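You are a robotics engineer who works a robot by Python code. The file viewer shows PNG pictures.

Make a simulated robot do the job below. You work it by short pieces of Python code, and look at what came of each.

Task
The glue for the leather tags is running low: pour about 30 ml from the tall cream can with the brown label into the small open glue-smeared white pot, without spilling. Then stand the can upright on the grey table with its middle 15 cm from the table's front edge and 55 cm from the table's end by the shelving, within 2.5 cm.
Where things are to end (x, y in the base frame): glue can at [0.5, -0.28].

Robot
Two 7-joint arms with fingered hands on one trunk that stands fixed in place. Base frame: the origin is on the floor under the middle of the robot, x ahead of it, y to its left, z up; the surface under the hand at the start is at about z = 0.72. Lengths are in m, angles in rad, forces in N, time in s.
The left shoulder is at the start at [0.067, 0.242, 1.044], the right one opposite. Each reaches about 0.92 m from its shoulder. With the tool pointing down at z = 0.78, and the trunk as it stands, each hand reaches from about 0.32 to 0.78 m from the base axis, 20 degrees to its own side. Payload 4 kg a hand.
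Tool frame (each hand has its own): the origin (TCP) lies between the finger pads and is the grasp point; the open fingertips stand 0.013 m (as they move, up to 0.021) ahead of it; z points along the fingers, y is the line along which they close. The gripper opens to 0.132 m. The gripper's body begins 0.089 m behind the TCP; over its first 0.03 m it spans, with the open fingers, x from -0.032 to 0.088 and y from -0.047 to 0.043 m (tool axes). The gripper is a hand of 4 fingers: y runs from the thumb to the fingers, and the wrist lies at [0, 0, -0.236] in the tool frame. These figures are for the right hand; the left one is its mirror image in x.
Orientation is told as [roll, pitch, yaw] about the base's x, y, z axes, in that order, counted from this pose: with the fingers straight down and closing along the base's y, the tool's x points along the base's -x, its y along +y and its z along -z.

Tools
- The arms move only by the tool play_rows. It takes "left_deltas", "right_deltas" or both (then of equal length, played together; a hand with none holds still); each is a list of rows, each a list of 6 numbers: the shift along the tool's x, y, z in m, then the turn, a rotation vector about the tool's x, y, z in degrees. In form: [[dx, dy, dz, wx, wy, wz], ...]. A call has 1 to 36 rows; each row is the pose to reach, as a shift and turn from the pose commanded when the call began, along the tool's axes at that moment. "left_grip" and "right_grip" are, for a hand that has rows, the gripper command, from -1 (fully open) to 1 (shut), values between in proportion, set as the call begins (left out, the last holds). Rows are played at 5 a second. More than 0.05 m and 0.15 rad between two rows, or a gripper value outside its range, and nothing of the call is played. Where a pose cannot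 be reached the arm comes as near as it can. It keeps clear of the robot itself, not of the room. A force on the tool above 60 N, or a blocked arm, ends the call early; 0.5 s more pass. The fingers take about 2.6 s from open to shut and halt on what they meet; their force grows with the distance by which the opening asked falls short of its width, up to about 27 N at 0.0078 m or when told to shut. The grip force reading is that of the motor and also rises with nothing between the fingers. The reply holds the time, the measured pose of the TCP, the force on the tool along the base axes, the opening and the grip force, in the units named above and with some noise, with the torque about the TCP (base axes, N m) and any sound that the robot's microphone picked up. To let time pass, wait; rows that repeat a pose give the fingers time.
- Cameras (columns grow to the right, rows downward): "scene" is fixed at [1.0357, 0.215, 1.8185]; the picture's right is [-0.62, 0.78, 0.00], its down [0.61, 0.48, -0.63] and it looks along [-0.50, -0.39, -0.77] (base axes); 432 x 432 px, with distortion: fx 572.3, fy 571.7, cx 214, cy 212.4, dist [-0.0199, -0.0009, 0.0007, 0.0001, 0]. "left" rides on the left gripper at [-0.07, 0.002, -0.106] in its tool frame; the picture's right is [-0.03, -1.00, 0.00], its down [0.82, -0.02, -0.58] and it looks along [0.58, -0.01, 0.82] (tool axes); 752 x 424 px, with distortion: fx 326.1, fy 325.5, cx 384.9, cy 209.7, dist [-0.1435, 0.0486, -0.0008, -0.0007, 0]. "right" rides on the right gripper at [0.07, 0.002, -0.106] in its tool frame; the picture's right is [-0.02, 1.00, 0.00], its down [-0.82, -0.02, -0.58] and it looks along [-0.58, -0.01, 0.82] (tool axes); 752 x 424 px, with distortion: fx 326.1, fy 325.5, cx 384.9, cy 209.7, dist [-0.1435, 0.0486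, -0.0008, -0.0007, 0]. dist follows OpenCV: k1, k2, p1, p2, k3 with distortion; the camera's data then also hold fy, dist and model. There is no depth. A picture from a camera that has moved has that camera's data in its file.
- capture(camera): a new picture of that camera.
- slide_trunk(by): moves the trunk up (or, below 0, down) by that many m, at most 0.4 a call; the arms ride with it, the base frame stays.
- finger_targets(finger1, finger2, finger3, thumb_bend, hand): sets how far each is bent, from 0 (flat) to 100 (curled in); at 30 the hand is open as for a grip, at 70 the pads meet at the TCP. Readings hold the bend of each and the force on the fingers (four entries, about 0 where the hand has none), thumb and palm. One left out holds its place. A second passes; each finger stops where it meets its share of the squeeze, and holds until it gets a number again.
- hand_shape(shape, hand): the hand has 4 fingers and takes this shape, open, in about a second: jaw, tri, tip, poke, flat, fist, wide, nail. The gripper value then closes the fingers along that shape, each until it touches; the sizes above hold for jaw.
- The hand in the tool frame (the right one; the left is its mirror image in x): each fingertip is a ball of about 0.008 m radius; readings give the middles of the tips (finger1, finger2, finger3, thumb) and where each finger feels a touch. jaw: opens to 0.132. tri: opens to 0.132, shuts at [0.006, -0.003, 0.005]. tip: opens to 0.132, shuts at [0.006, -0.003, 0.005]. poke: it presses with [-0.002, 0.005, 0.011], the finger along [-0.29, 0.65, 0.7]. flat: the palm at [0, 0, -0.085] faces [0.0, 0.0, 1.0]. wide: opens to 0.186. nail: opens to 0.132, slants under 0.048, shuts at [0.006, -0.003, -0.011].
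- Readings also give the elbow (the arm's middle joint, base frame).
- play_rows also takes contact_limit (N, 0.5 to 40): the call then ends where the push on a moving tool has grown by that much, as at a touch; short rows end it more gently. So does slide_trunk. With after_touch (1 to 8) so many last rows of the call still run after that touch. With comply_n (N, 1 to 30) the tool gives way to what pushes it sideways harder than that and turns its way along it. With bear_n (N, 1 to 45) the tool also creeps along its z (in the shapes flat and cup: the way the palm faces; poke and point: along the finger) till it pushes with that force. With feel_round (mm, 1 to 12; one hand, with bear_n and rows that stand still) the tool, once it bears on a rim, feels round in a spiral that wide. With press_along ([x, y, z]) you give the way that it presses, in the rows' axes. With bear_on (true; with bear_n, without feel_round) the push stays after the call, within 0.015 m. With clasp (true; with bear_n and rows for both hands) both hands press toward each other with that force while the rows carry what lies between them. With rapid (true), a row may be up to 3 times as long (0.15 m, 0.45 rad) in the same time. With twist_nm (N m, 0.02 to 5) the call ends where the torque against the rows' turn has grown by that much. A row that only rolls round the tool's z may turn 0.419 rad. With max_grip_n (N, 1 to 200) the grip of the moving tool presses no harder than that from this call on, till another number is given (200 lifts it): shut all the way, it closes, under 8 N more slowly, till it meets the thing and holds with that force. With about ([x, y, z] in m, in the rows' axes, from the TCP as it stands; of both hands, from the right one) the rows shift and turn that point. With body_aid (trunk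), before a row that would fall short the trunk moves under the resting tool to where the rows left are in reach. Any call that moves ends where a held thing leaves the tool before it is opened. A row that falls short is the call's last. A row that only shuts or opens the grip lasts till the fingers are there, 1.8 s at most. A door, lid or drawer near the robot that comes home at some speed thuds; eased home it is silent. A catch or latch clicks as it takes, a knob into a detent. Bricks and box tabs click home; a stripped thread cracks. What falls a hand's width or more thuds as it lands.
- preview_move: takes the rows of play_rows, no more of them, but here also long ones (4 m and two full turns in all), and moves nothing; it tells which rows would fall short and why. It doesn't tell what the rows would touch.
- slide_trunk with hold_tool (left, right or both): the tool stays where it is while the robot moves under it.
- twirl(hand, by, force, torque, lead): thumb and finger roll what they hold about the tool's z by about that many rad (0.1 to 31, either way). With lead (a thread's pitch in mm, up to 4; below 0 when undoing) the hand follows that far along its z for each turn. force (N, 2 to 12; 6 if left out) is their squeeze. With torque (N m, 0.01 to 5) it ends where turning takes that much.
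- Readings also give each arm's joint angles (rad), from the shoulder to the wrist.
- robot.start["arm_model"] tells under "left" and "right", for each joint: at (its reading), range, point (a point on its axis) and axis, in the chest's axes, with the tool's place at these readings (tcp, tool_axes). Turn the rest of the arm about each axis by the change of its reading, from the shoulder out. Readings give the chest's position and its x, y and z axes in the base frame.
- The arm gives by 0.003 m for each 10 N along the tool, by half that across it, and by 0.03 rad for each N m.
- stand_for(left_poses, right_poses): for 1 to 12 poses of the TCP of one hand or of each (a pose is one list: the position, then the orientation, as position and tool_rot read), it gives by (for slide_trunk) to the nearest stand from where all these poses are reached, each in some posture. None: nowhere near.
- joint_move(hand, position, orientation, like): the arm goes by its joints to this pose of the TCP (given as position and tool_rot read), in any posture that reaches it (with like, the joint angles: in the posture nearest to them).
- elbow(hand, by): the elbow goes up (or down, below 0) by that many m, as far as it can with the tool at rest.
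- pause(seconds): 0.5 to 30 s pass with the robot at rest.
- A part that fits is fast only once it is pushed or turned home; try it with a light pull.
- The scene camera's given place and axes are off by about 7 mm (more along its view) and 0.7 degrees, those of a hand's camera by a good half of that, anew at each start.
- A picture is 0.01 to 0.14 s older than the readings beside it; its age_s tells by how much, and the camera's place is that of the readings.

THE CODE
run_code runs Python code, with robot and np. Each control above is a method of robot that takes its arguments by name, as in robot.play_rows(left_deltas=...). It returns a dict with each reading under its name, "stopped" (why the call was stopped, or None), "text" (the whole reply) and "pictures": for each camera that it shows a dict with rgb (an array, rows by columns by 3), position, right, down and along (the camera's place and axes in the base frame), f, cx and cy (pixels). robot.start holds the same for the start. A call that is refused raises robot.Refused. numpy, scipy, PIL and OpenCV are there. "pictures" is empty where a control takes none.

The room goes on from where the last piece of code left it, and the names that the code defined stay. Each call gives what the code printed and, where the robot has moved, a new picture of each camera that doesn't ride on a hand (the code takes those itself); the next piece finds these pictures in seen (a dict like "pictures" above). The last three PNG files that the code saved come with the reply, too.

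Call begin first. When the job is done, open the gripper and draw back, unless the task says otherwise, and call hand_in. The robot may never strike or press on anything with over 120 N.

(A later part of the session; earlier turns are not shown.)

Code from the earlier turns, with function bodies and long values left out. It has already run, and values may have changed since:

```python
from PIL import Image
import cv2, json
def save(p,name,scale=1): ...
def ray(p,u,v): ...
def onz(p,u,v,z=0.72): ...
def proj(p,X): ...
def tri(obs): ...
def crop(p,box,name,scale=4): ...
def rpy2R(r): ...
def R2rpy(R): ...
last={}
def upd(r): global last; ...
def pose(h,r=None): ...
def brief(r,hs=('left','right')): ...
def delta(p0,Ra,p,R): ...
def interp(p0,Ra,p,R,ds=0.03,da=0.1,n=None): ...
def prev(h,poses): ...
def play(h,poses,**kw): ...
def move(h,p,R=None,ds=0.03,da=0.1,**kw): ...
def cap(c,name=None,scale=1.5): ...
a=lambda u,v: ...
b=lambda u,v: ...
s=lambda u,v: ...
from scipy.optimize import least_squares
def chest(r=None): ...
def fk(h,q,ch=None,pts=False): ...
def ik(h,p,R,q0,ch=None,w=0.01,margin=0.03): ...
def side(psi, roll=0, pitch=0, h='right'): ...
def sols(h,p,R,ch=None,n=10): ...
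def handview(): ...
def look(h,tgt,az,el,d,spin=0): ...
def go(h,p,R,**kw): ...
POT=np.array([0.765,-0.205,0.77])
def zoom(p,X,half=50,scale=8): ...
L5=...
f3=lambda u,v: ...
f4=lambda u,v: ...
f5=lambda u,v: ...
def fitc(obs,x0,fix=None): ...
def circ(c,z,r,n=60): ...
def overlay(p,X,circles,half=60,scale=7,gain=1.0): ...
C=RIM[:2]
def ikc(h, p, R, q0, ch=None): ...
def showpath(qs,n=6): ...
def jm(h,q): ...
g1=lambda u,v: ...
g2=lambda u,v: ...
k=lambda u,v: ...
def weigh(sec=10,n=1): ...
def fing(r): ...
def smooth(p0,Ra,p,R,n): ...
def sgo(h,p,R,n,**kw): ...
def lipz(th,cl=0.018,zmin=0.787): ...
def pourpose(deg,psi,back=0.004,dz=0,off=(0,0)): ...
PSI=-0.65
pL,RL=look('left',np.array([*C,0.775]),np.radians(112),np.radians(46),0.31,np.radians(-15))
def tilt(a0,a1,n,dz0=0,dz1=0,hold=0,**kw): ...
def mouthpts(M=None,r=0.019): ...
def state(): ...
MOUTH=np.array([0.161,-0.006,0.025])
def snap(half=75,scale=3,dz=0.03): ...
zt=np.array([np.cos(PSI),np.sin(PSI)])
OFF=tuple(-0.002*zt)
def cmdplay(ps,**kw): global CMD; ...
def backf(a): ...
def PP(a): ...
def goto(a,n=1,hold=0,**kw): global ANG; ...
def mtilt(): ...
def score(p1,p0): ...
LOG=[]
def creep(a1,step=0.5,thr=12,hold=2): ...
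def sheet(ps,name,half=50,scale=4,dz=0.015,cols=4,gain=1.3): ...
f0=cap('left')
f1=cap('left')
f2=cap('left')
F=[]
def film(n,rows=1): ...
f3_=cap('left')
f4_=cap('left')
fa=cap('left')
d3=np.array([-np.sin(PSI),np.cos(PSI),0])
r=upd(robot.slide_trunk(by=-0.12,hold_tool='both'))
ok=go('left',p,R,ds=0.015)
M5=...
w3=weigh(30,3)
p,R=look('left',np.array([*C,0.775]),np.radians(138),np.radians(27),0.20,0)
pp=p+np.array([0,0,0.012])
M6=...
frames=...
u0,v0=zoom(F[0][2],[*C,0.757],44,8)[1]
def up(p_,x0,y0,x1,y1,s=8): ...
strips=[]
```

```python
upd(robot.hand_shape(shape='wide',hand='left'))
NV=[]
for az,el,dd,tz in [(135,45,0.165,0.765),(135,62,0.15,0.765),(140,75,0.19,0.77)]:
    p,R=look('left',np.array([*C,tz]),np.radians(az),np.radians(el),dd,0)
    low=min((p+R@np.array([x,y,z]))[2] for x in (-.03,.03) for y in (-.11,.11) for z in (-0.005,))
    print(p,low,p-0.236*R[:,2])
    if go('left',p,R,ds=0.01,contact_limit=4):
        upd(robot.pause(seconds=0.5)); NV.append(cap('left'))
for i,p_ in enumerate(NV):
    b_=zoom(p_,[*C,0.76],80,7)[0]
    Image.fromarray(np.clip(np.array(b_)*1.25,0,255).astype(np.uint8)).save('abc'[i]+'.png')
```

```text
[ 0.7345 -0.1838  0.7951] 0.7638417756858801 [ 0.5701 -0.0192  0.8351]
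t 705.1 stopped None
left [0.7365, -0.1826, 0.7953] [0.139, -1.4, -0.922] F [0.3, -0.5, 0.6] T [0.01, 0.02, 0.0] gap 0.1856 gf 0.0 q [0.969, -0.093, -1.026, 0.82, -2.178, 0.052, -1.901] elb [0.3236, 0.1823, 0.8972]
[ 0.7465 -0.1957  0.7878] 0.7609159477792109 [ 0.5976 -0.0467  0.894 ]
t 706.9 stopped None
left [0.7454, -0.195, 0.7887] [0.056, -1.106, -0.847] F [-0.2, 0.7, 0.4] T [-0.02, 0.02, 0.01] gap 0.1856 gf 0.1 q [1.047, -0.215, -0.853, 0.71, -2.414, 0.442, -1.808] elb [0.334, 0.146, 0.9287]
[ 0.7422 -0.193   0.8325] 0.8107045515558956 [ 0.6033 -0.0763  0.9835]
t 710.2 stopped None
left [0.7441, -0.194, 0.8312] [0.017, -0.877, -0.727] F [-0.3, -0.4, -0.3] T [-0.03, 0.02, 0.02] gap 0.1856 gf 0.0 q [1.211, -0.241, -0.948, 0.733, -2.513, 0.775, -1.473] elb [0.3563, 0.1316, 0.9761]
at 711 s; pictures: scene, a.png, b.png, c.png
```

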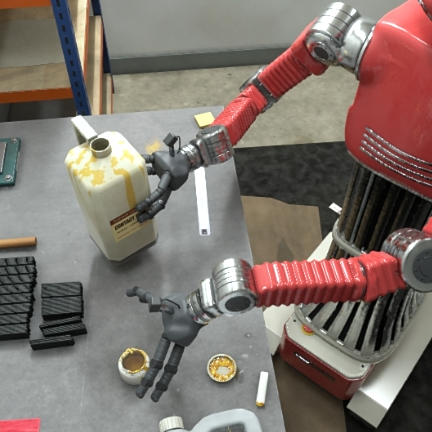

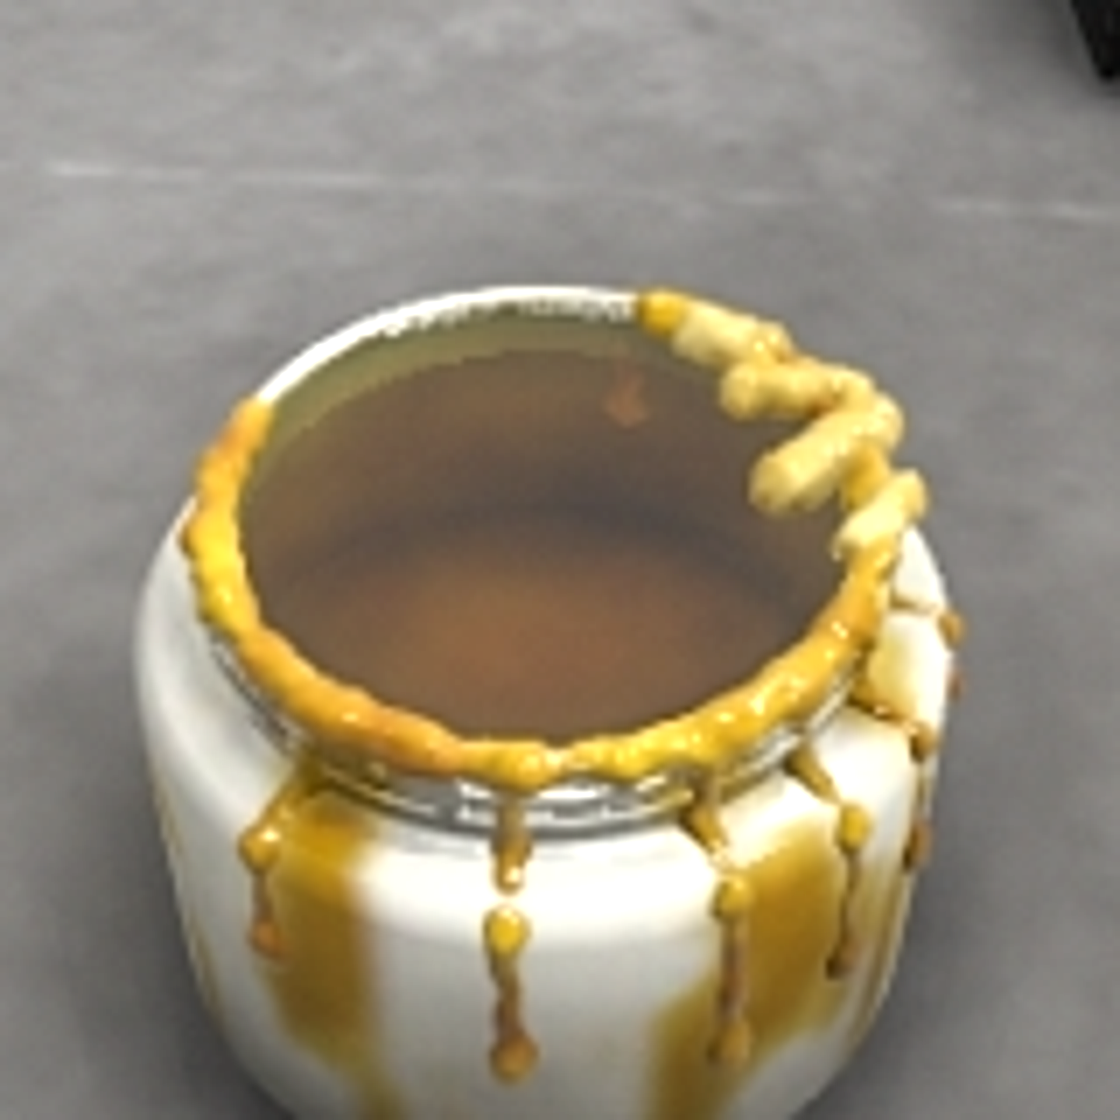

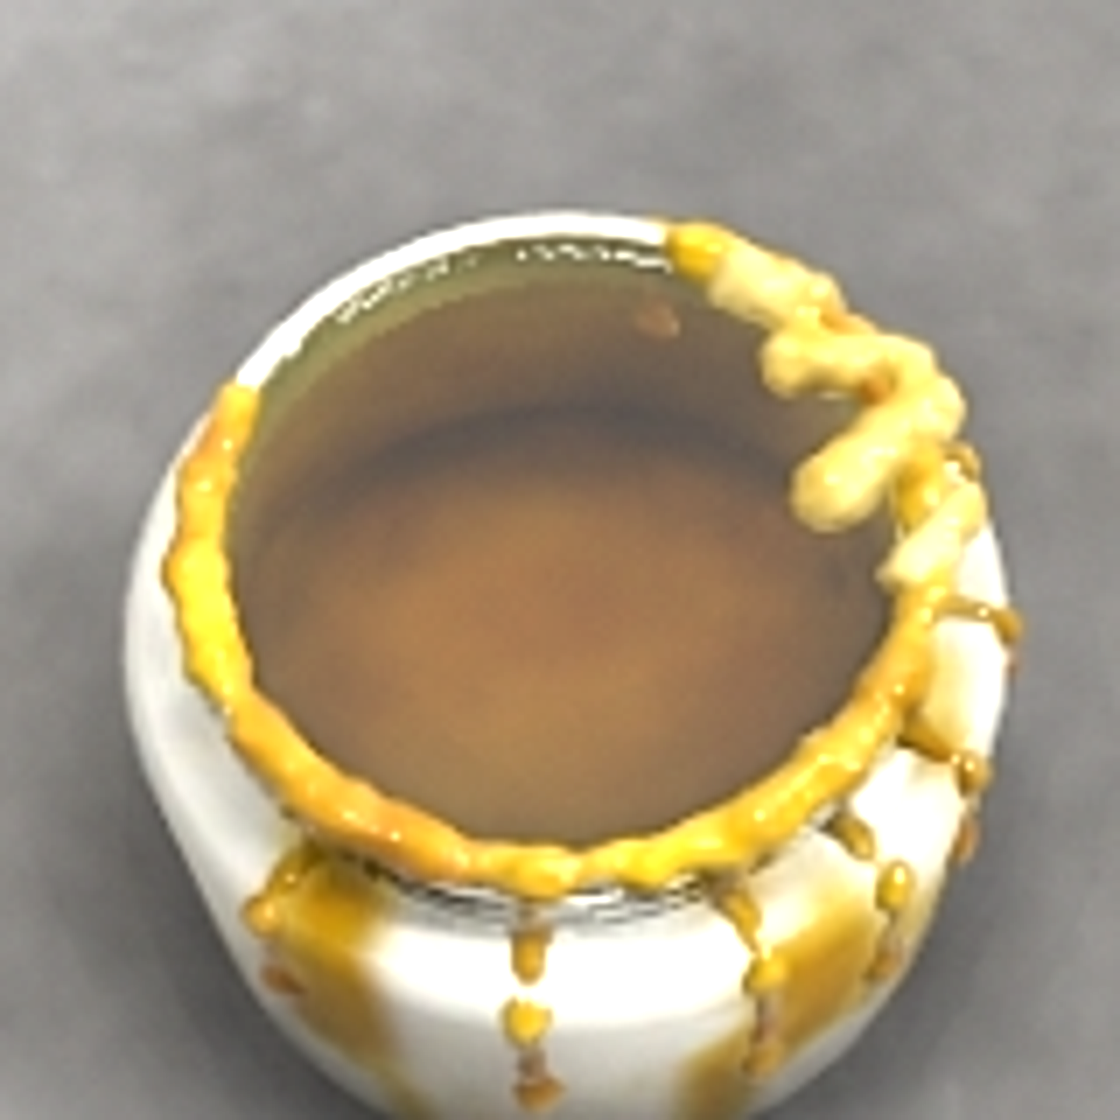

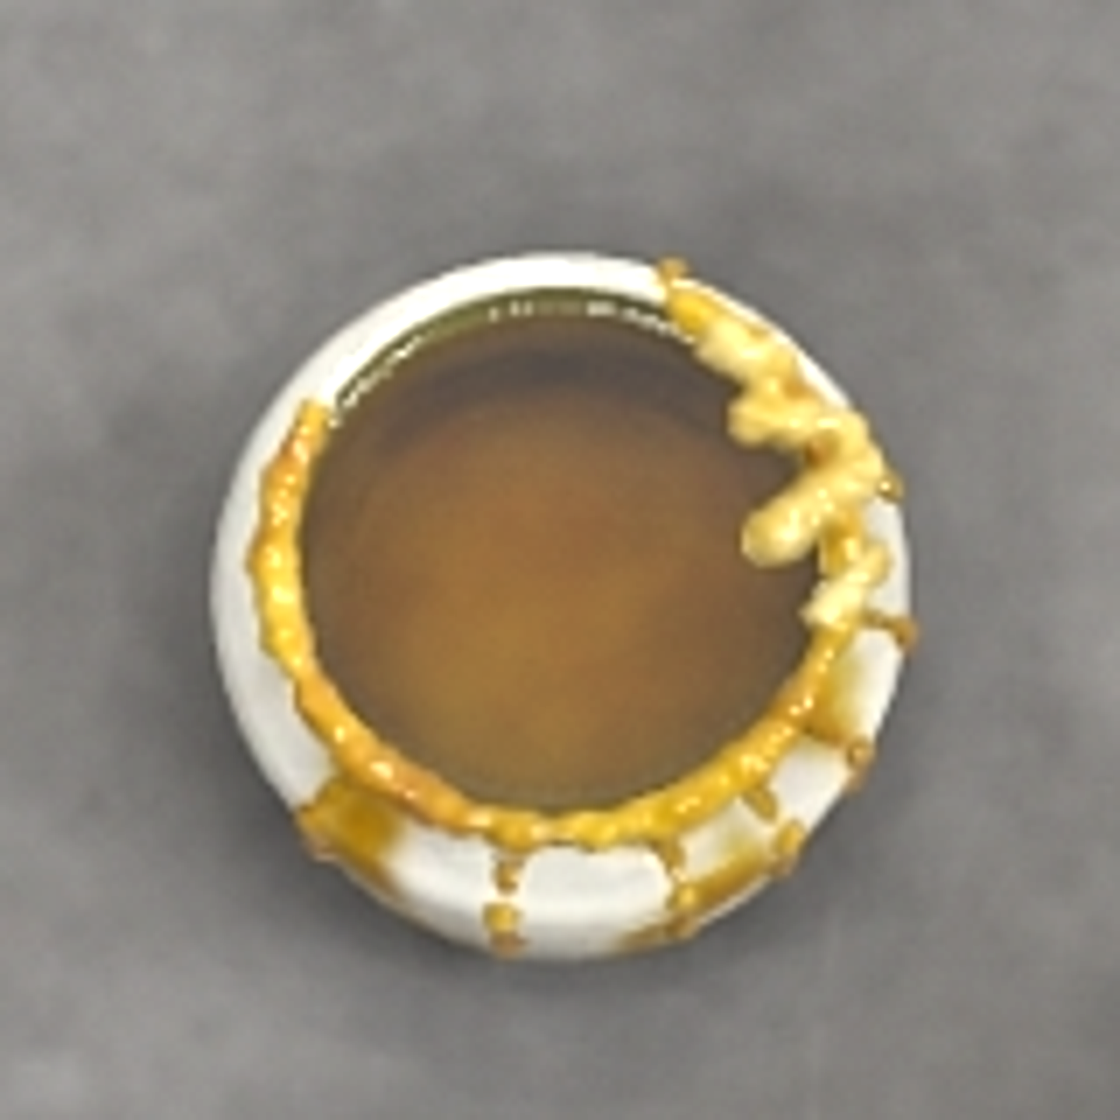

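```python
go('left',pose('left')[0]+[-0.02,0.02,0.05],pose('left')[1])
ANC=np.array([0.7619,-0.222,0.7641])
def mk_(p_,cz,half,sc,drip,anc,band,rim_):
    o=np.array(zoom(p_,[*C,cz],half,sc)[1],float)
    f=lambda uv:o+(np.array(uv,float)+.5)/sc-.5
    off=proj(p_,ANC)[0]-f(anc)
    return dict(p=p_,drip=f(drip)+off,band=f(band)+off,rim=f(rim_)+off,off=off)
post=[mk_(NV[0],.76,80,7,(628,405),(657,312),(540,350),(540,305)),mk_(NV[1],.76,80,7,(657,322),(697,252),(560,277),(560,240)),
      mk_(M6,.757,62,9,(655,432),(682,326),(550,369),(550,322)),mk_(M5,.757,55,7,(400,232),(438,163),(360,196),(360,162))]
pre=[mk_(L5,.757,55,7,(410,270),(448,176),(365,230),(365,171))]
print([v['off'] for v in post+pre])
def refr(p_,uv,lv,n):
    o,d=ray(p_,*uv);X=o+d*(lv-o[2])/d[2];h=d[:2]/n;return X,np.array([*h,-np.sqrt(1-h@h)])
def hitcyl(o,d,r):
    q_=o[:2]-C;A=d[:2]@d[:2];B=q_@d[:2];t=(-B+np.sqrt(B*B-A*(q_@q_-r*r)))/A;return o+t*d
for rN in (0.0228,0.0235):
  print('rN',rN,'rim z',[round(hitcyl(*ray(v['p'],*v['rim']),rN)[2],4) for v in post+pre],'neck base (dry view)',hitcyl(*ray(pre[0]['p'],*pre[0]['band']),rN)[2])
for n in (1.33,1.4,1.45,1.5):
  for l1 in (0.7625,0.764):
    A=np.zeros((3,3));b_=np.zeros(3)
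    rs=[refr(v['p'],v['drip'],l1,n) for v in post]
    for o,d in rs: M=np.eye(3)-np.outer(d,d);A+=M;b_+=M@o
    X=np.linalg.solve(A,b_)
    l0=least_squares(lambda l:np.cross(X-refr(pre[0]['p'],pre[0]['drip'],l[0],n)[0],refr(pre[0]['p'],pre[0]['drip'],l[0],n)[1]),[0.753]).x[0]
    print(n,l1,'drip',X,'r %.4f'%np.linalg.norm(X[:2]-C),'l0 %.4f'%l0,'base',[round(hitcyl(*refr(v['p'],v['band'],l1,n),0.023)[2],4) for v in post])
```

```text
t 711.6 stopped None
left [0.7225, -0.1748, 0.8819] [0.022, -0.873, -0.728] F [0.3, -0.7, 0.4] T [-0.02, -0.02, -0.03] gap 0.1856 gf 0.1 q [1.232, -0.106, -1.009, 1.035, -2.499, 0.951, -1.323] elb [0.3724, 0.1761, 0.9791]
[array([1.4045, 2.4925]), array([-2.581 ,  2.1938]), array([0.6081, 0.9   ]), array([1.6174, 2.0387]), array([0.2672, 0.1038])]
rN 0.0228 rim z [np.float64(0.7639), np.float64(0.7642), np.float64(0.7637), np.float64(0.7638), np.float64(0.7645)] neck base (dry view) 0.756042070353881
rN 0.0235 rim z [np.float64(0.7633), np.float64(0.7632), np.float64(0.7633), np.float64(0.7631), np.float64(0.7639)] neck base (dry view) 0.7553375410701831
1.33 0.7625 drip [ 0.7675 -0.2244  0.7398] r 0.0281 l0 0.7532 base [np.float64(0.7566), np.float64(0.7578), np.float64(0.756), np.float64(0.7565)]
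1.33 0.764 drip [ 0.768  -0.2249  0.7377] r 0.0288 l0 0.7549 base [np.float64(0.7556), np.float64(0.7571), np.float64(0.7545), np.float64(0.7556)]
1.4 0.7625 drip [ 0.7678 -0.2248  0.7372] r 0.0286 l0 0.7542 base [np.float64(0.7561), np.float64(0.7575), np.float64(0.7554), np.float64(0.756)]
1.4 0.764 drip [ 0.7684 -0.2253  0.7347] r 0.0294 l0 0.7560 base [np.float64(0.7549), np.float64(0.7566), np.float64(0.7536), np.float64(0.7549)]
1.45 0.7625 drip [ 0.7681 -0.225   0.7354] r 0.0289 l0 0.7548 base [np.float64(0.7558), np.float64(0.7573), np.float64(0.755), np.float64(0.7557)]
1.45 0.764 drip [ 0.7686 -0.2256  0.7326] r 0.0297 l0 0.7565 base [np.float64(0.7545), np.float64(0.7563), np.float64(0.753), np.float64(0.7545)]
1.5 0.7625 drip [ 0.7682 -0.2252  0.7337] r 0.0292 l0 0.7553 base [np.float64(0.7555), np.float64(0.757), np.float64(0.7546), np.float64(0.7554)]
1.5 0.764 drip [ 0.7688 -0.2259  0.7305] r 0.0301 l0 0.7570 base [np.float64(0.754), np.float64(0.756), np.float64(0.7524), np.float64(0.7541)]
at 712 s; pictures: scene
```

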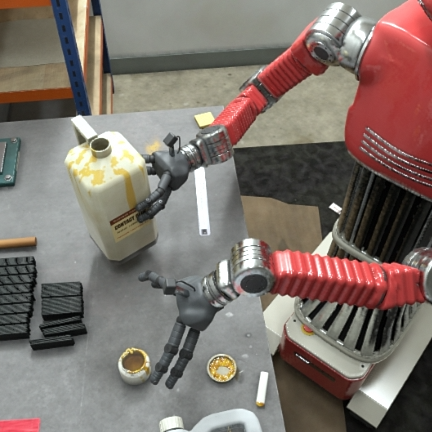

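```python
import itertools
boxes=[((-0.142,-0.068,-0.04),(0.115,0.068,0.09)),((0.11,-0.045,-0.02),(0.135,0.045,0.07)),((0.13,-0.025,0.005),(0.163,0.022,0.046)),((0.04,0.02,0.012),(0.16,0.105,0.038)),((0.03,-0.03,-0.135),(0.092,0.03,-0.085)),((-0.05,-0.055,-0.3),(0.05,0.055,-0.08)),((-0.035,-0.085,-0.09),(0.035,0.085,0.015))]
LP=np.array([[x,s_*y,z] for x in (-.028,.028) for s_ in (1,-1) for y,z in ((0.074,0.013),(0.084,0.0),(0.064,0.005),(0.08,-0.02),(0.07,-0.046),(0.047,-0.09),(0.045,-0.138))]+[[-0.088,0,-0.106]])
def clear(pL_,RL_):
    W=pL_+LP@RL_.T;m_=9
    for a_ in (30,40,50,60,70,80,90,101):
        p,R=PP(a_);Q=(W-p)@R
        for lo,hi in boxes: m_=min(m_,np.linalg.norm(np.maximum(0,np.maximum(np.array(lo)-Q,Q-np.array(hi))),axis=1).min())
    return m_,W[:,2].min()
for az in (95,105,115):
  for el in (35,45):
    for dd in (0.22,0.25):
      for spin in (-15,-40):
        p,R=look('left',np.array([*C,0.77]),np.radians(az),np.radians(el),dd,np.radians(spin))
        c_,low=clear(p,R)
        if c_>0.018:
            t=prev('left',interp(*pose('left'),p,R))
            print(az,el,dd,spin,round(c_,3),round(low,3),(p-0.236*R[:,2]).round(2),t[:70].replace('\n',' '))
print(prev('right',[(np.array([0.61,-0.315,0.925]),side(PSI))]+[PP(a_) for a_ in (40,60,80,90,102)]))
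```

```text
95 35 0.25 -15 0.028 0.801 [0.69 0.13 0.85] left hand would fall short: row 8, 9 (row 8: joint 7 at its end (1 is 
95 35 0.25 -40 0.02 0.777 [0.64 0.11 0.87] every row is in reach left fingertips at the last pose, as now bent (b
every row is in reach
right fingertips at the last pose, as now bent (base frame): [[0.659, -0.287, 0.902], [0.637, -0.315, 0.91], [0.621, -0.338, 0.778], [0.642, -0.31, 0.769]]
at 712 s; pictures: scene
```

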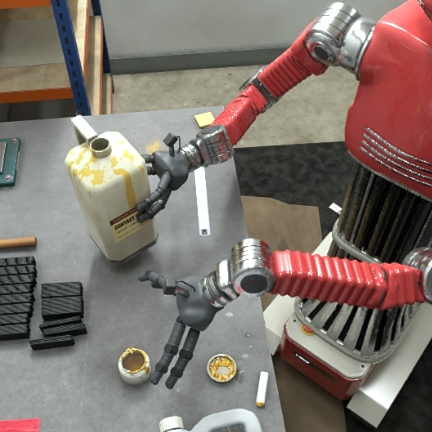

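```python
ok=go('left',pL+[0,0.01,0.02],RL,ds=0.02)
upd(robot.hand_shape(shape='jaw',hand='left'))
r=upd(robot.slide_trunk(by=0.12,hold_tool='both'));brief(r)
ok=ok and go('left',pL,RL,ds=0.01)
if ok and sgo('right',[0.61,-0.315,0.925],side(PSI),20):
    p,R=pourpose(40,PSI,back=0.011,dz=0.012,off=OFF)
    if sgo('right',p,R,20):
        play('right',[PP(a_) for a_ in np.linspace(42,60,10)]+[PP(60)]*2)
        play('right',[PP(60)]*2)
        ANG=60.;CMD=PP(60)
        goto(88,28,3);state();brief(last);fing(last)
pl_=cap('left');ps_=cap('scene');m=mouthpts()
p,R=pose('right');lip=p+R@(MOUTH+[0,-0.017,0]);print(lip,lip[:2]-C)
vert=np.array([[lip[0],lip[1],z] for z in np.linspace(0.765,lip[2],12)])
ia=overlay(pl_,[*C,0.79],[(m,'red'),(circ(C,0.765,0.0228),'lime'),(vert,'cyan')],55,7,1.2)
ib=overlay(ps_,[*C,0.79],[(m,'red'),(circ(C,0.765,0.0228),'lime'),(vert,'cyan')],35,11,1.1)
Image.fromarray(np.hstack([np.array(ia),np.array(ib)])).save('a.png')
```

```text
t 713.3 stopped None
left [0.7059, -0.0736, 0.93] [-0.664, -1.315, -0.36] F [0.3, -1.1, 1.0] T [-0.04, 0.02, 0.02] gap 0.1856 gf 0.1 q [1.012, 0.274, -0.845, 1.349, -1.726, 0.555, -2.021] elb [0.3335, 0.3166, 0.9139]
t 716.5 stopped None
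left [0.7073, -0.0749, 0.9306] [-0.671, -1.312, -0.356] F [-0.2, 1.1, 0.1] T [-0.04, 0.01, 0.01] gap 0.132 gf 0.1 q [0.817, 0.115, -0.719, 0.991, -1.421, 0.572, -2.637] elb [0.2945, 0.2602, 0.9989]
right [0.5288, -0.4182, 0.9127] [-2.062, 1.566, 0.823] F [0.7, -0.7, -5.7] T [0.08, 0.15, 0.02] gap 0.1222 gf 26.8 q [-0.223, 0.29, 0.138, 1.92, 2.313, 0.253, -0.428] elb [-0.0281, -0.3456, 0.9005]
t 717.5 stopped None
left [0.7064, -0.0848, 0.9096] [-0.676, -1.313, -0.338] F [0.7, 0.5, -0.1] T [0.04, 0.0, 0.01] gap 0.132 gf 0.0 q [0.803, 0.07, -0.698, 0.923, -1.395, 0.564, -2.724] elb [0.2915, 0.2467, 0.9951]
t 721.9 stopped None
right [0.6102, -0.3145, 0.9264] [2.242, 1.562, -1.549] F [-0.4, 0.1, -5.9] T [0.06, 0.08, -0.01] gap 0.1222 gf 27.4 q [0.134, -0.143, -0.035, 1.66, 1.658, 0.693, -0.291] elb [0.0932, -0.1924, 0.8908]
t 726.0 stopped None
right [0.6528, -0.2865, 0.8998] [1.569, 0.881, -2.223] F [-0.2, 0.7, -5.4] T [0.24, -0.02, -0.01] gap 0.1217 gf 27.2 q [0.265, -0.136, -0.096, 1.412, 1.546, 0.771, -0.801] elb [0.1379, -0.1908, 0.904]
t 735.7 tilt 88.17 lip [ 0.7475 -0.2063  0.8139] rel [-0.005  -0.0056] F [0.9, 0.8, -6.7] stop None
t 735.7 stopped None
left [0.7065, -0.085, 0.9094] [-0.674, -1.312, -0.345] F [0.3, -0.7, 0.5] T [0.02, 0.0, 0.02] gap 0.132 gf 0.1 q [0.801, 0.068, -0.696, 0.922, -1.393, 0.564, -2.728] elb [0.2915, 0.2467, 0.9951]
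right [0.6312, -0.3183, 0.8267] [1.573, 0.032, -2.219] F [0.9, 0.8, -6.7] T [0.15, 0.05, -0.03] gap 0.1216 gf 27.1 q [0.222, -0.049, -0.113, 1.257, 1.414, 0.78, -1.347] elb [0.1252, -0.223, 0.8954]
0.1216 27.1 [34.0, 34.0, 34.0, 33.0] [25.2, 24.7, 28.7, 0.0, 26.8, 0.0] [[0.017, 0.0672, 0.006], [-0.0176, 0.067, 0.0064], [-0.0183, -0.0675, 0.0053], [0.0178, -0.0695, 0.0051]] {'right_touch': [[0.0181, 0.0629, 0.0015], [-0.0179, 0.0623, 0.0022], [-0.0176, -0.0643, 0.0015], [0.0181, -0.0648, 0.0012]]}
[ 0.7488 -0.2046  0.8089] [-0.0037 -0.0039]
at 736 s; pictures: scene, a.png
```

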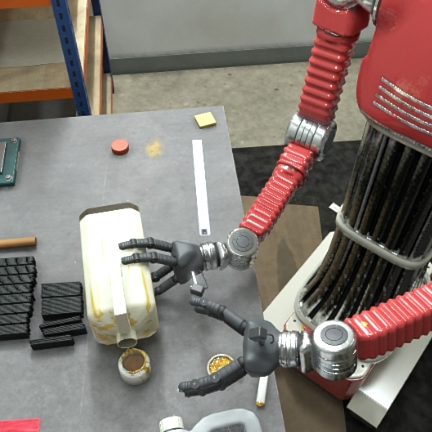

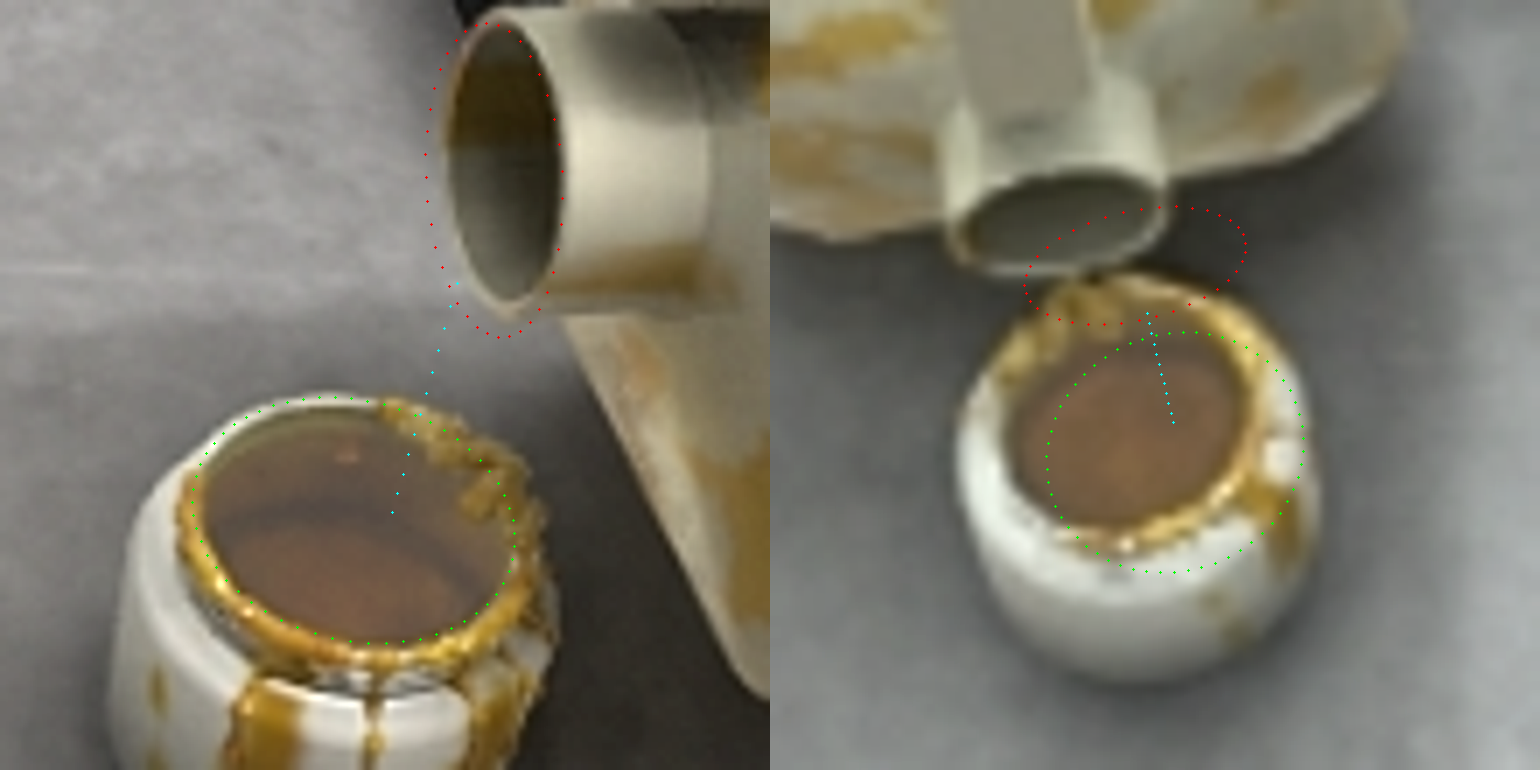

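```python
OFF=tuple(-0.004*zt);BX=-0.004
goto(88,2,2)
pw=cap('left')
mk=np.zeros(pw['rgb'].shape[:2],np.uint8);cv2.fillPoly(mk,[proj(pw,circ(C,0.765,0.0155)).round().astype(np.int32)],1)
uc,vc=proj(pw,[*C,0.765])[0];mk[:int(vc)-4]=0;mask=mk>0
def tint(p_):
    m_=p_['rgb'][mask].astype(float).mean(0);return m_[1]/m_[0]
print('tint in earlier film',[round(tint(f[2]),3) for f in F])
BASE=[cap('left') for i in range(3)]
def dose(A,nmax,after=0):
    G_=[]
    goto(97,8,0);goto(99.5,4,1);p_=cap('left');t0_=tint(p_);G_.append((last['time'],mtilt(),p_));seen_=0
    for i in range(nmax):
        goto(A,1,0);p_=cap('left');G_.append((last['time'],mtilt(),p_))
        if tint(p_)>t0_+0.025:
            seen_+=1
            if seen_>after: print('flow seen');break
    goto(87,5,0);G_.append((last['time'],mtilt(),cap('left')))
    upd(robot.pause(seconds=6));G_.append((last['time'],mtilt(),cap('left')))
    print([(g[0],round(g[1],2),round(tint(g[2]),3)) for g in G_]);return G_
D1=dose(100.4,4)
sheet([BASE[0]]+[g[2] for g in D1],'a.png',half=36,scale=5,dz=0.008,cols=4,gain=1.6)
```

```text
tint in earlier film [np.float64(0.856), np.float64(0.855), np.float64(0.856), np.float64(0.879), np.float64(0.883), np.float64(0.884), np.float64(0.881), np.float64(0.877), np.float64(0.874), np.float64(0.866), np.float64(0.867), np.float64(0.829)]
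[(740.3, np.float64(99.51), np.float64(0.83)), (741.4, np.float64(100.31), np.float64(0.831)), (742.3, np.float64(100.31), np.float64(0.827)), (743.3, np.float64(100.31), np.float64(0.828)), (744.3, np.float64(100.31), np.float64(0.831)), (745.6, np.float64(87.25), np.float64(0.824)), (752.2, np.float64(86.91), np.float64(0.822))]
at 752 s; pictures: scene, a.png
```

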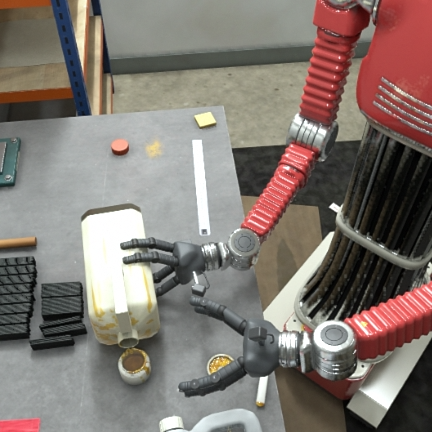

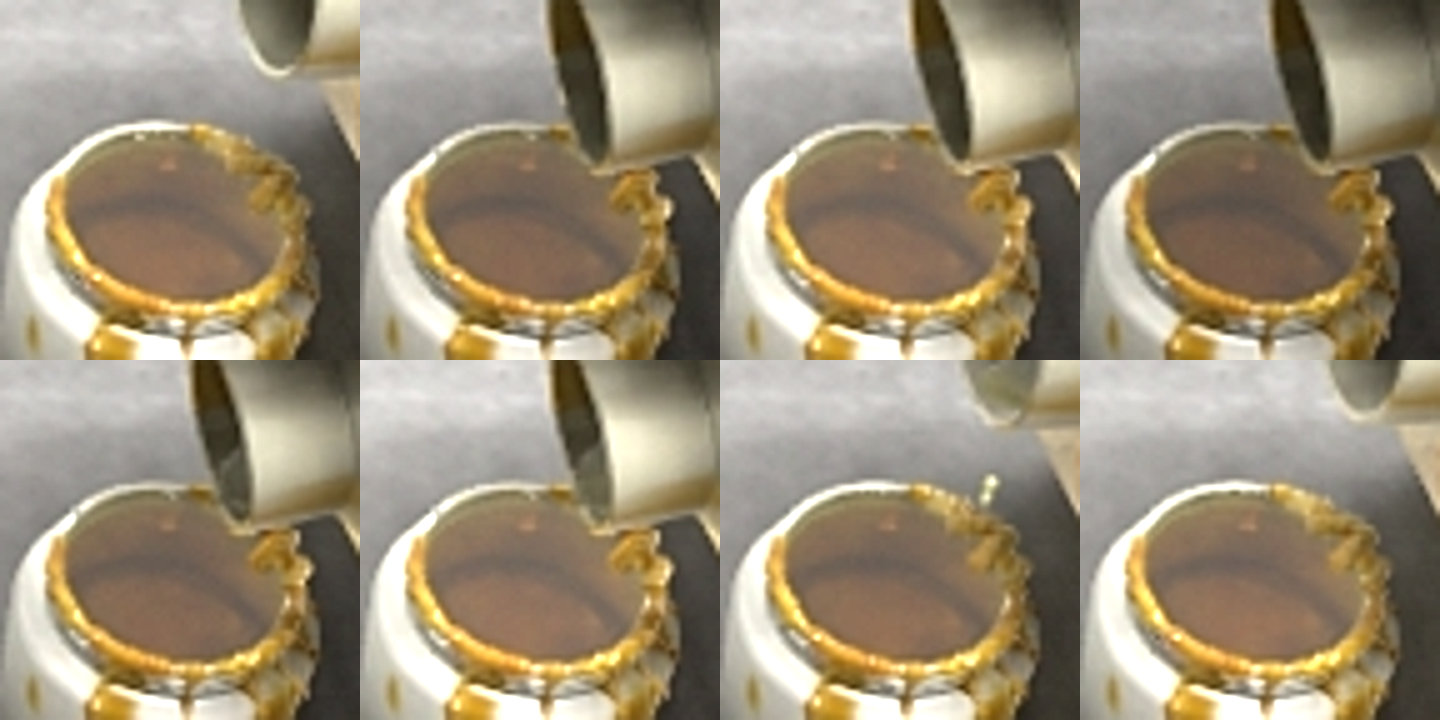

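```python
def avgcap(n=4):
    ps=[cap('left') for i in range(n)];p_=dict(ps[0]);p_['avg']=np.mean([q_['rgb'].astype(np.float32) for q_ in ps],0);return p_
def img(p_): return p_.get('avg',p_['rgb']).astype(np.float32)
def shift(A,B,box,pad=3):
    x0,y0,x1,y1=box;s_=8
    T=cv2.resize(A[y0:y1,x0:x1],None,fx=s_,fy=s_,interpolation=cv2.INTER_CUBIC)
    I=cv2.resize(B[y0-pad:y1+pad,x0-pad:x1+pad],None,fx=s_,fy=s_,interpolation=cv2.INTER_CUBIC)
    M=cv2.matchTemplate(I,T,cv2.TM_CCOEFF_NORMED);_,mx,_,loc=cv2.minMaxLoc(M)
    return np.array(loc)/s_-pad,round(mx,2)
REF=dict(BASE[0]);REF['avg']=np.mean([img(q_) for q_ in BASE],0)
ox,oy=zoom(REF,[*C,0.773],36,5)[1]
def gauge(p_):
    A,B=img(REF),img(p_)
    d_=shift(A,B,(ox+29,oy+29,ox+39,oy+37));a_=shift(A,B,(ox+18,oy+36,ox+46,oy+50));r_=shift(A,B,(ox+6,oy+52,ox+56,oy+76))
    print('drip',d_,'arc',a_,'pot',r_,'-> rise mm: %.1f %.1f'%(-(d_[0][1]-r_[0][1])*3.3,-(a_[0][1]-r_[0][1])*3.3))
A1=avgcap();gauge(A1)
D2=dose(100.4,6)
A2=avgcap();gauge(A2)
sheet([g[2] for g in D2[2:]]+[A2],'a.png',half=36,scale=5,dz=0.008,cols=4,gain=1.6)
def big(p_,half=40,sc=9,g=1.5):
    q_=dict(p_);q_['rgb']=np.clip(img(p_)*g,0,255).astype(np.uint8);return np.array(zoom(q_,[*C,0.752],half,sc)[0])
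Image.fromarray(np.hstack([big(REF),big(A2)])).save('b.png')
```

```text
drip (array([0., 0.]), 0.98) arc (array([ 0.   , -0.125]), 0.99) pot (array([0., 0.]), 1.0) -> rise mm: -0.0 0.4
[(755.8, np.float64(99.63), np.float64(0.829)), (757.2, np.float64(100.71), np.float64(0.827)), (758.3, np.float64(100.71), np.float64(0.827)), (759.2, np.float64(100.77), np.float64(0.827)), (760.1, np.float64(100.77), np.float64(0.824)), (760.8, np.float64(100.77), np.float64(0.829)), (761.1, np.float64(100.77), np.float64(0.827)), (762.6, np.float64(87.19), np.float64(0.861)), (769.2, np.float64(86.96), np.float64(0.821))]
drip (array([ 0.375, -0.375]), 0.95) arc (array([ 0.  , -0.25]), 0.98) pot (array([0., 0.]), 1.0) -> rise mm: 1.2 0.8
at 769 s; pictures: scene, a.png, b.png
```

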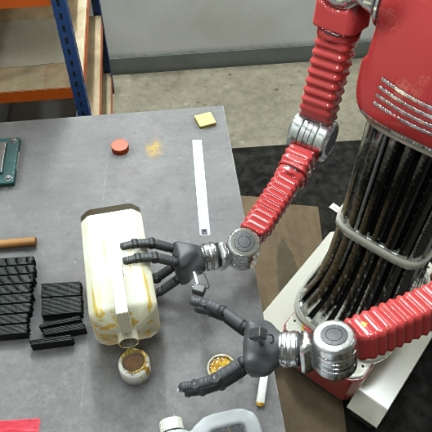

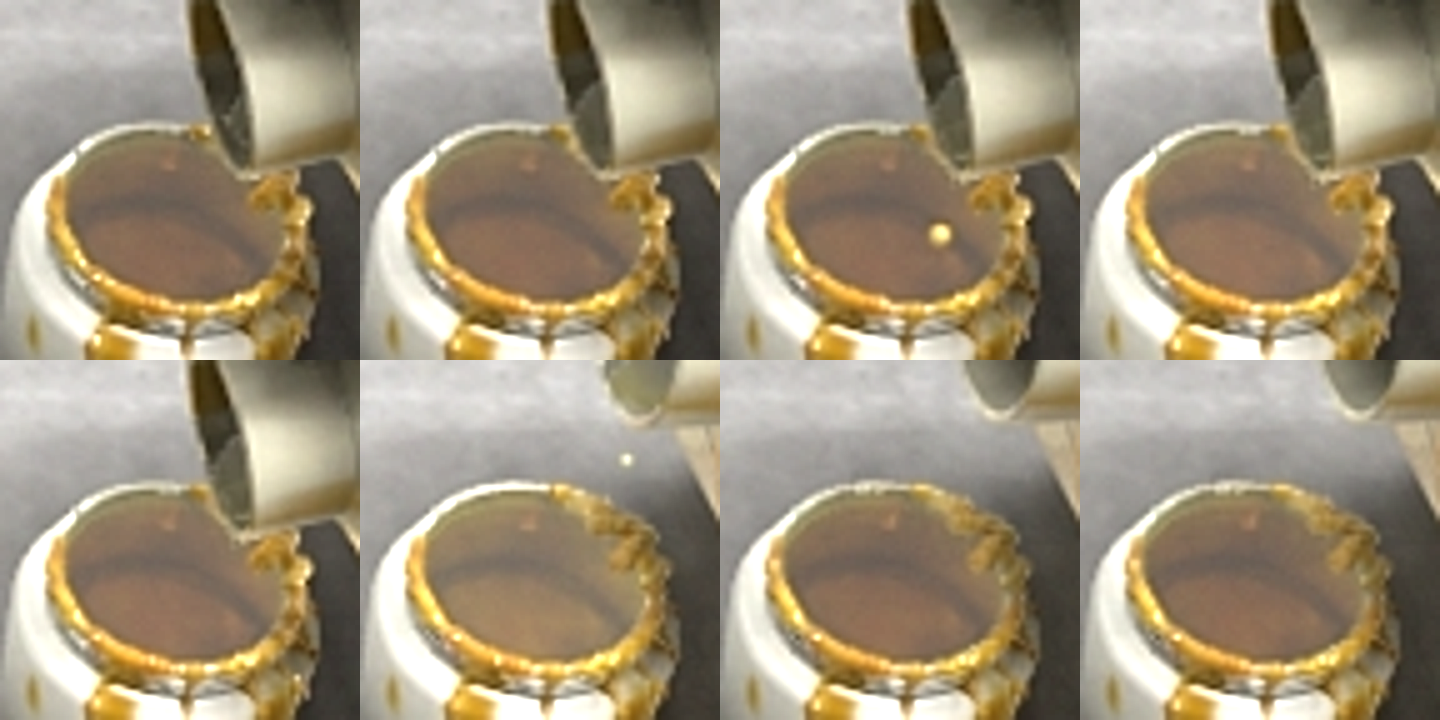

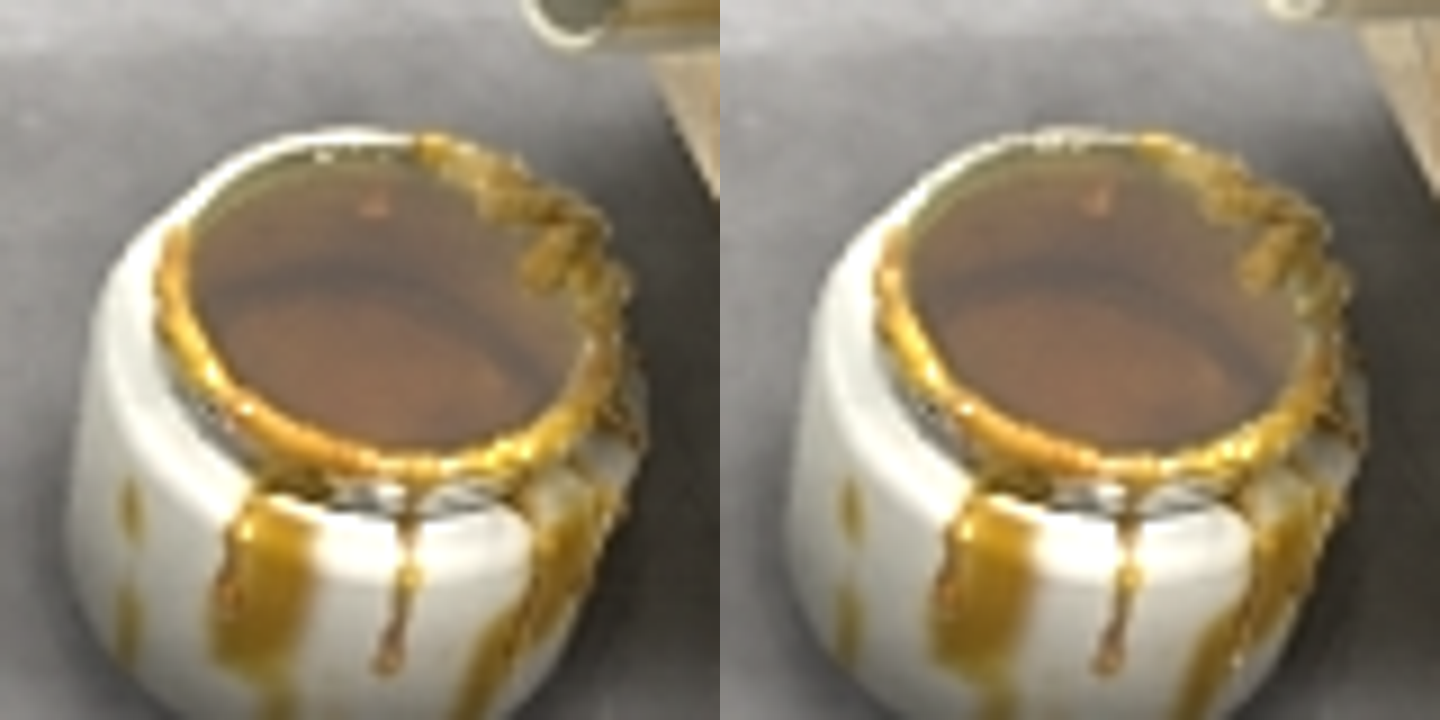

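```python
def can_away():
    goto(70,16,5);goto(45,16,2)
    p,R=pose('right')
    return sgo('right',p-0.10*d3+[0,0,0.02],side(PSI,np.radians(20)),20) and sgo('right',[0.53,-0.42,0.915],side(-0.25),16)
def close_look(views):
    out=[]
    upd(robot.hand_shape(shape='wide',hand='left'))
    for az,el,dd,tz,dz in views:
        p,R=look('left',np.array([*C,tz]),np.radians(az),np.radians(el),dd,0)
        if go('left',p+[0,0,dz],R,ds=0.01,contact_limit=4):
            upd(robot.pause(seconds=0.5)); out.append(avgcap(3))
    return out
if can_away():
    r=upd(robot.slide_trunk(by=-0.12,hold_tool='both'))
    w4=weigh(30,4);print(w4[:,2],w4.mean(0))
    NV2=close_look([(130,45,0.22,0.77,0),(138,27,0.20,0.775,0.012),(135,45,0.165,0.765,0),(140,75,0.19,0.77,0)])
    def bz(p_,half,sc):
        q_=dict(p_);q_['rgb']=np.clip(img(p_)*1.2,0,255).astype(np.uint8);return np.array(zoom(q_,[*C,0.752],half,sc)[0])
    for nm,old,new in zip('abc',[M6,NV[0],NV[2]],NV2[1:]):
        Image.fromarray(np.hstack([bz(old,72,6),bz(new,72,6)])).save(nm+'.png')
```

```text
t 781.9 stopped None
right [0.5867, -0.3705, 0.9044] [1.56, 1.221, -2.223] F [-0.3, 0.5, -4.8] T [0.21, 0.0, 0.03] gap 0.1218 gf 27.4 q [0.068, -0.045, 0.023, 1.696, 1.744, 0.632, -0.607] elb [0.0712, -0.2275, 0.8874]
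t 785.9 stopped None
right [0.5323, -0.4193, 0.9157] [-2.221, 1.565, 0.67] F [0.8, 1.2, -5.5] T [0.04, 0.1, 0.0] gap 0.1218 gf 27.0 q [-0.216, 0.29, 0.143, 1.916, 2.353, 0.244, -0.468] elb [-0.0272, -0.3482, 0.9003]
[-5.59 -5.64 -5.59 -5.62] [ 0.025  -0.0025 -5.61  ]
t 914.4 stopped None
left [0.7098, -0.1533, 0.8393] [0.155, -1.397, -1.026] F [0.6, 0.0, 0.2] T [-0.03, 0.0, 0.02] gap 0.1847 gf 0.1 q [0.894, 0.044, -0.897, 1.145, -2.166, 0.279, -1.977] elb [0.3131, 0.2347, 0.8764]
t 916.3 stopped None
left [0.7047, -0.1595, 0.8242] [2.99, -1.423, 2.565] F [-0.1, 0.0, 0.0] T [0.02, -0.02, -0.02] gap 0.1847 gf 0.0 q [0.883, 0.003, -1.131, 0.951, -2.11, -0.339, -1.934] elb [0.307, 0.2162, 0.8707]
t 919.5 stopped None
left [0.7335, -0.1826, 0.7956] [0.153, -1.406, -0.943] F [-0.6, 0.0, -0.6] T [-0.01, -0.01, 0.01] gap 0.1847 gf 0.1 q [0.963, -0.093, -1.019, 0.824, -2.059, 0.054, -2.032] elb [0.3218, 0.1846, 0.8946]
t 922.3 stopped None
left [0.742, -0.1912, 0.8315] [0.028, -0.878, -0.727] F [1.1, 0.1, -0.4] T [0.03, 0.0, -0.01] gap 0.1847 gf 0.1 q [1.171, -0.26, -0.841, 0.761, -2.615, 0.819, -1.503] elb [0.3526, 0.1284, 0.9657]
at 923 s; pictures: scene, a.png, b.png, c.png
```

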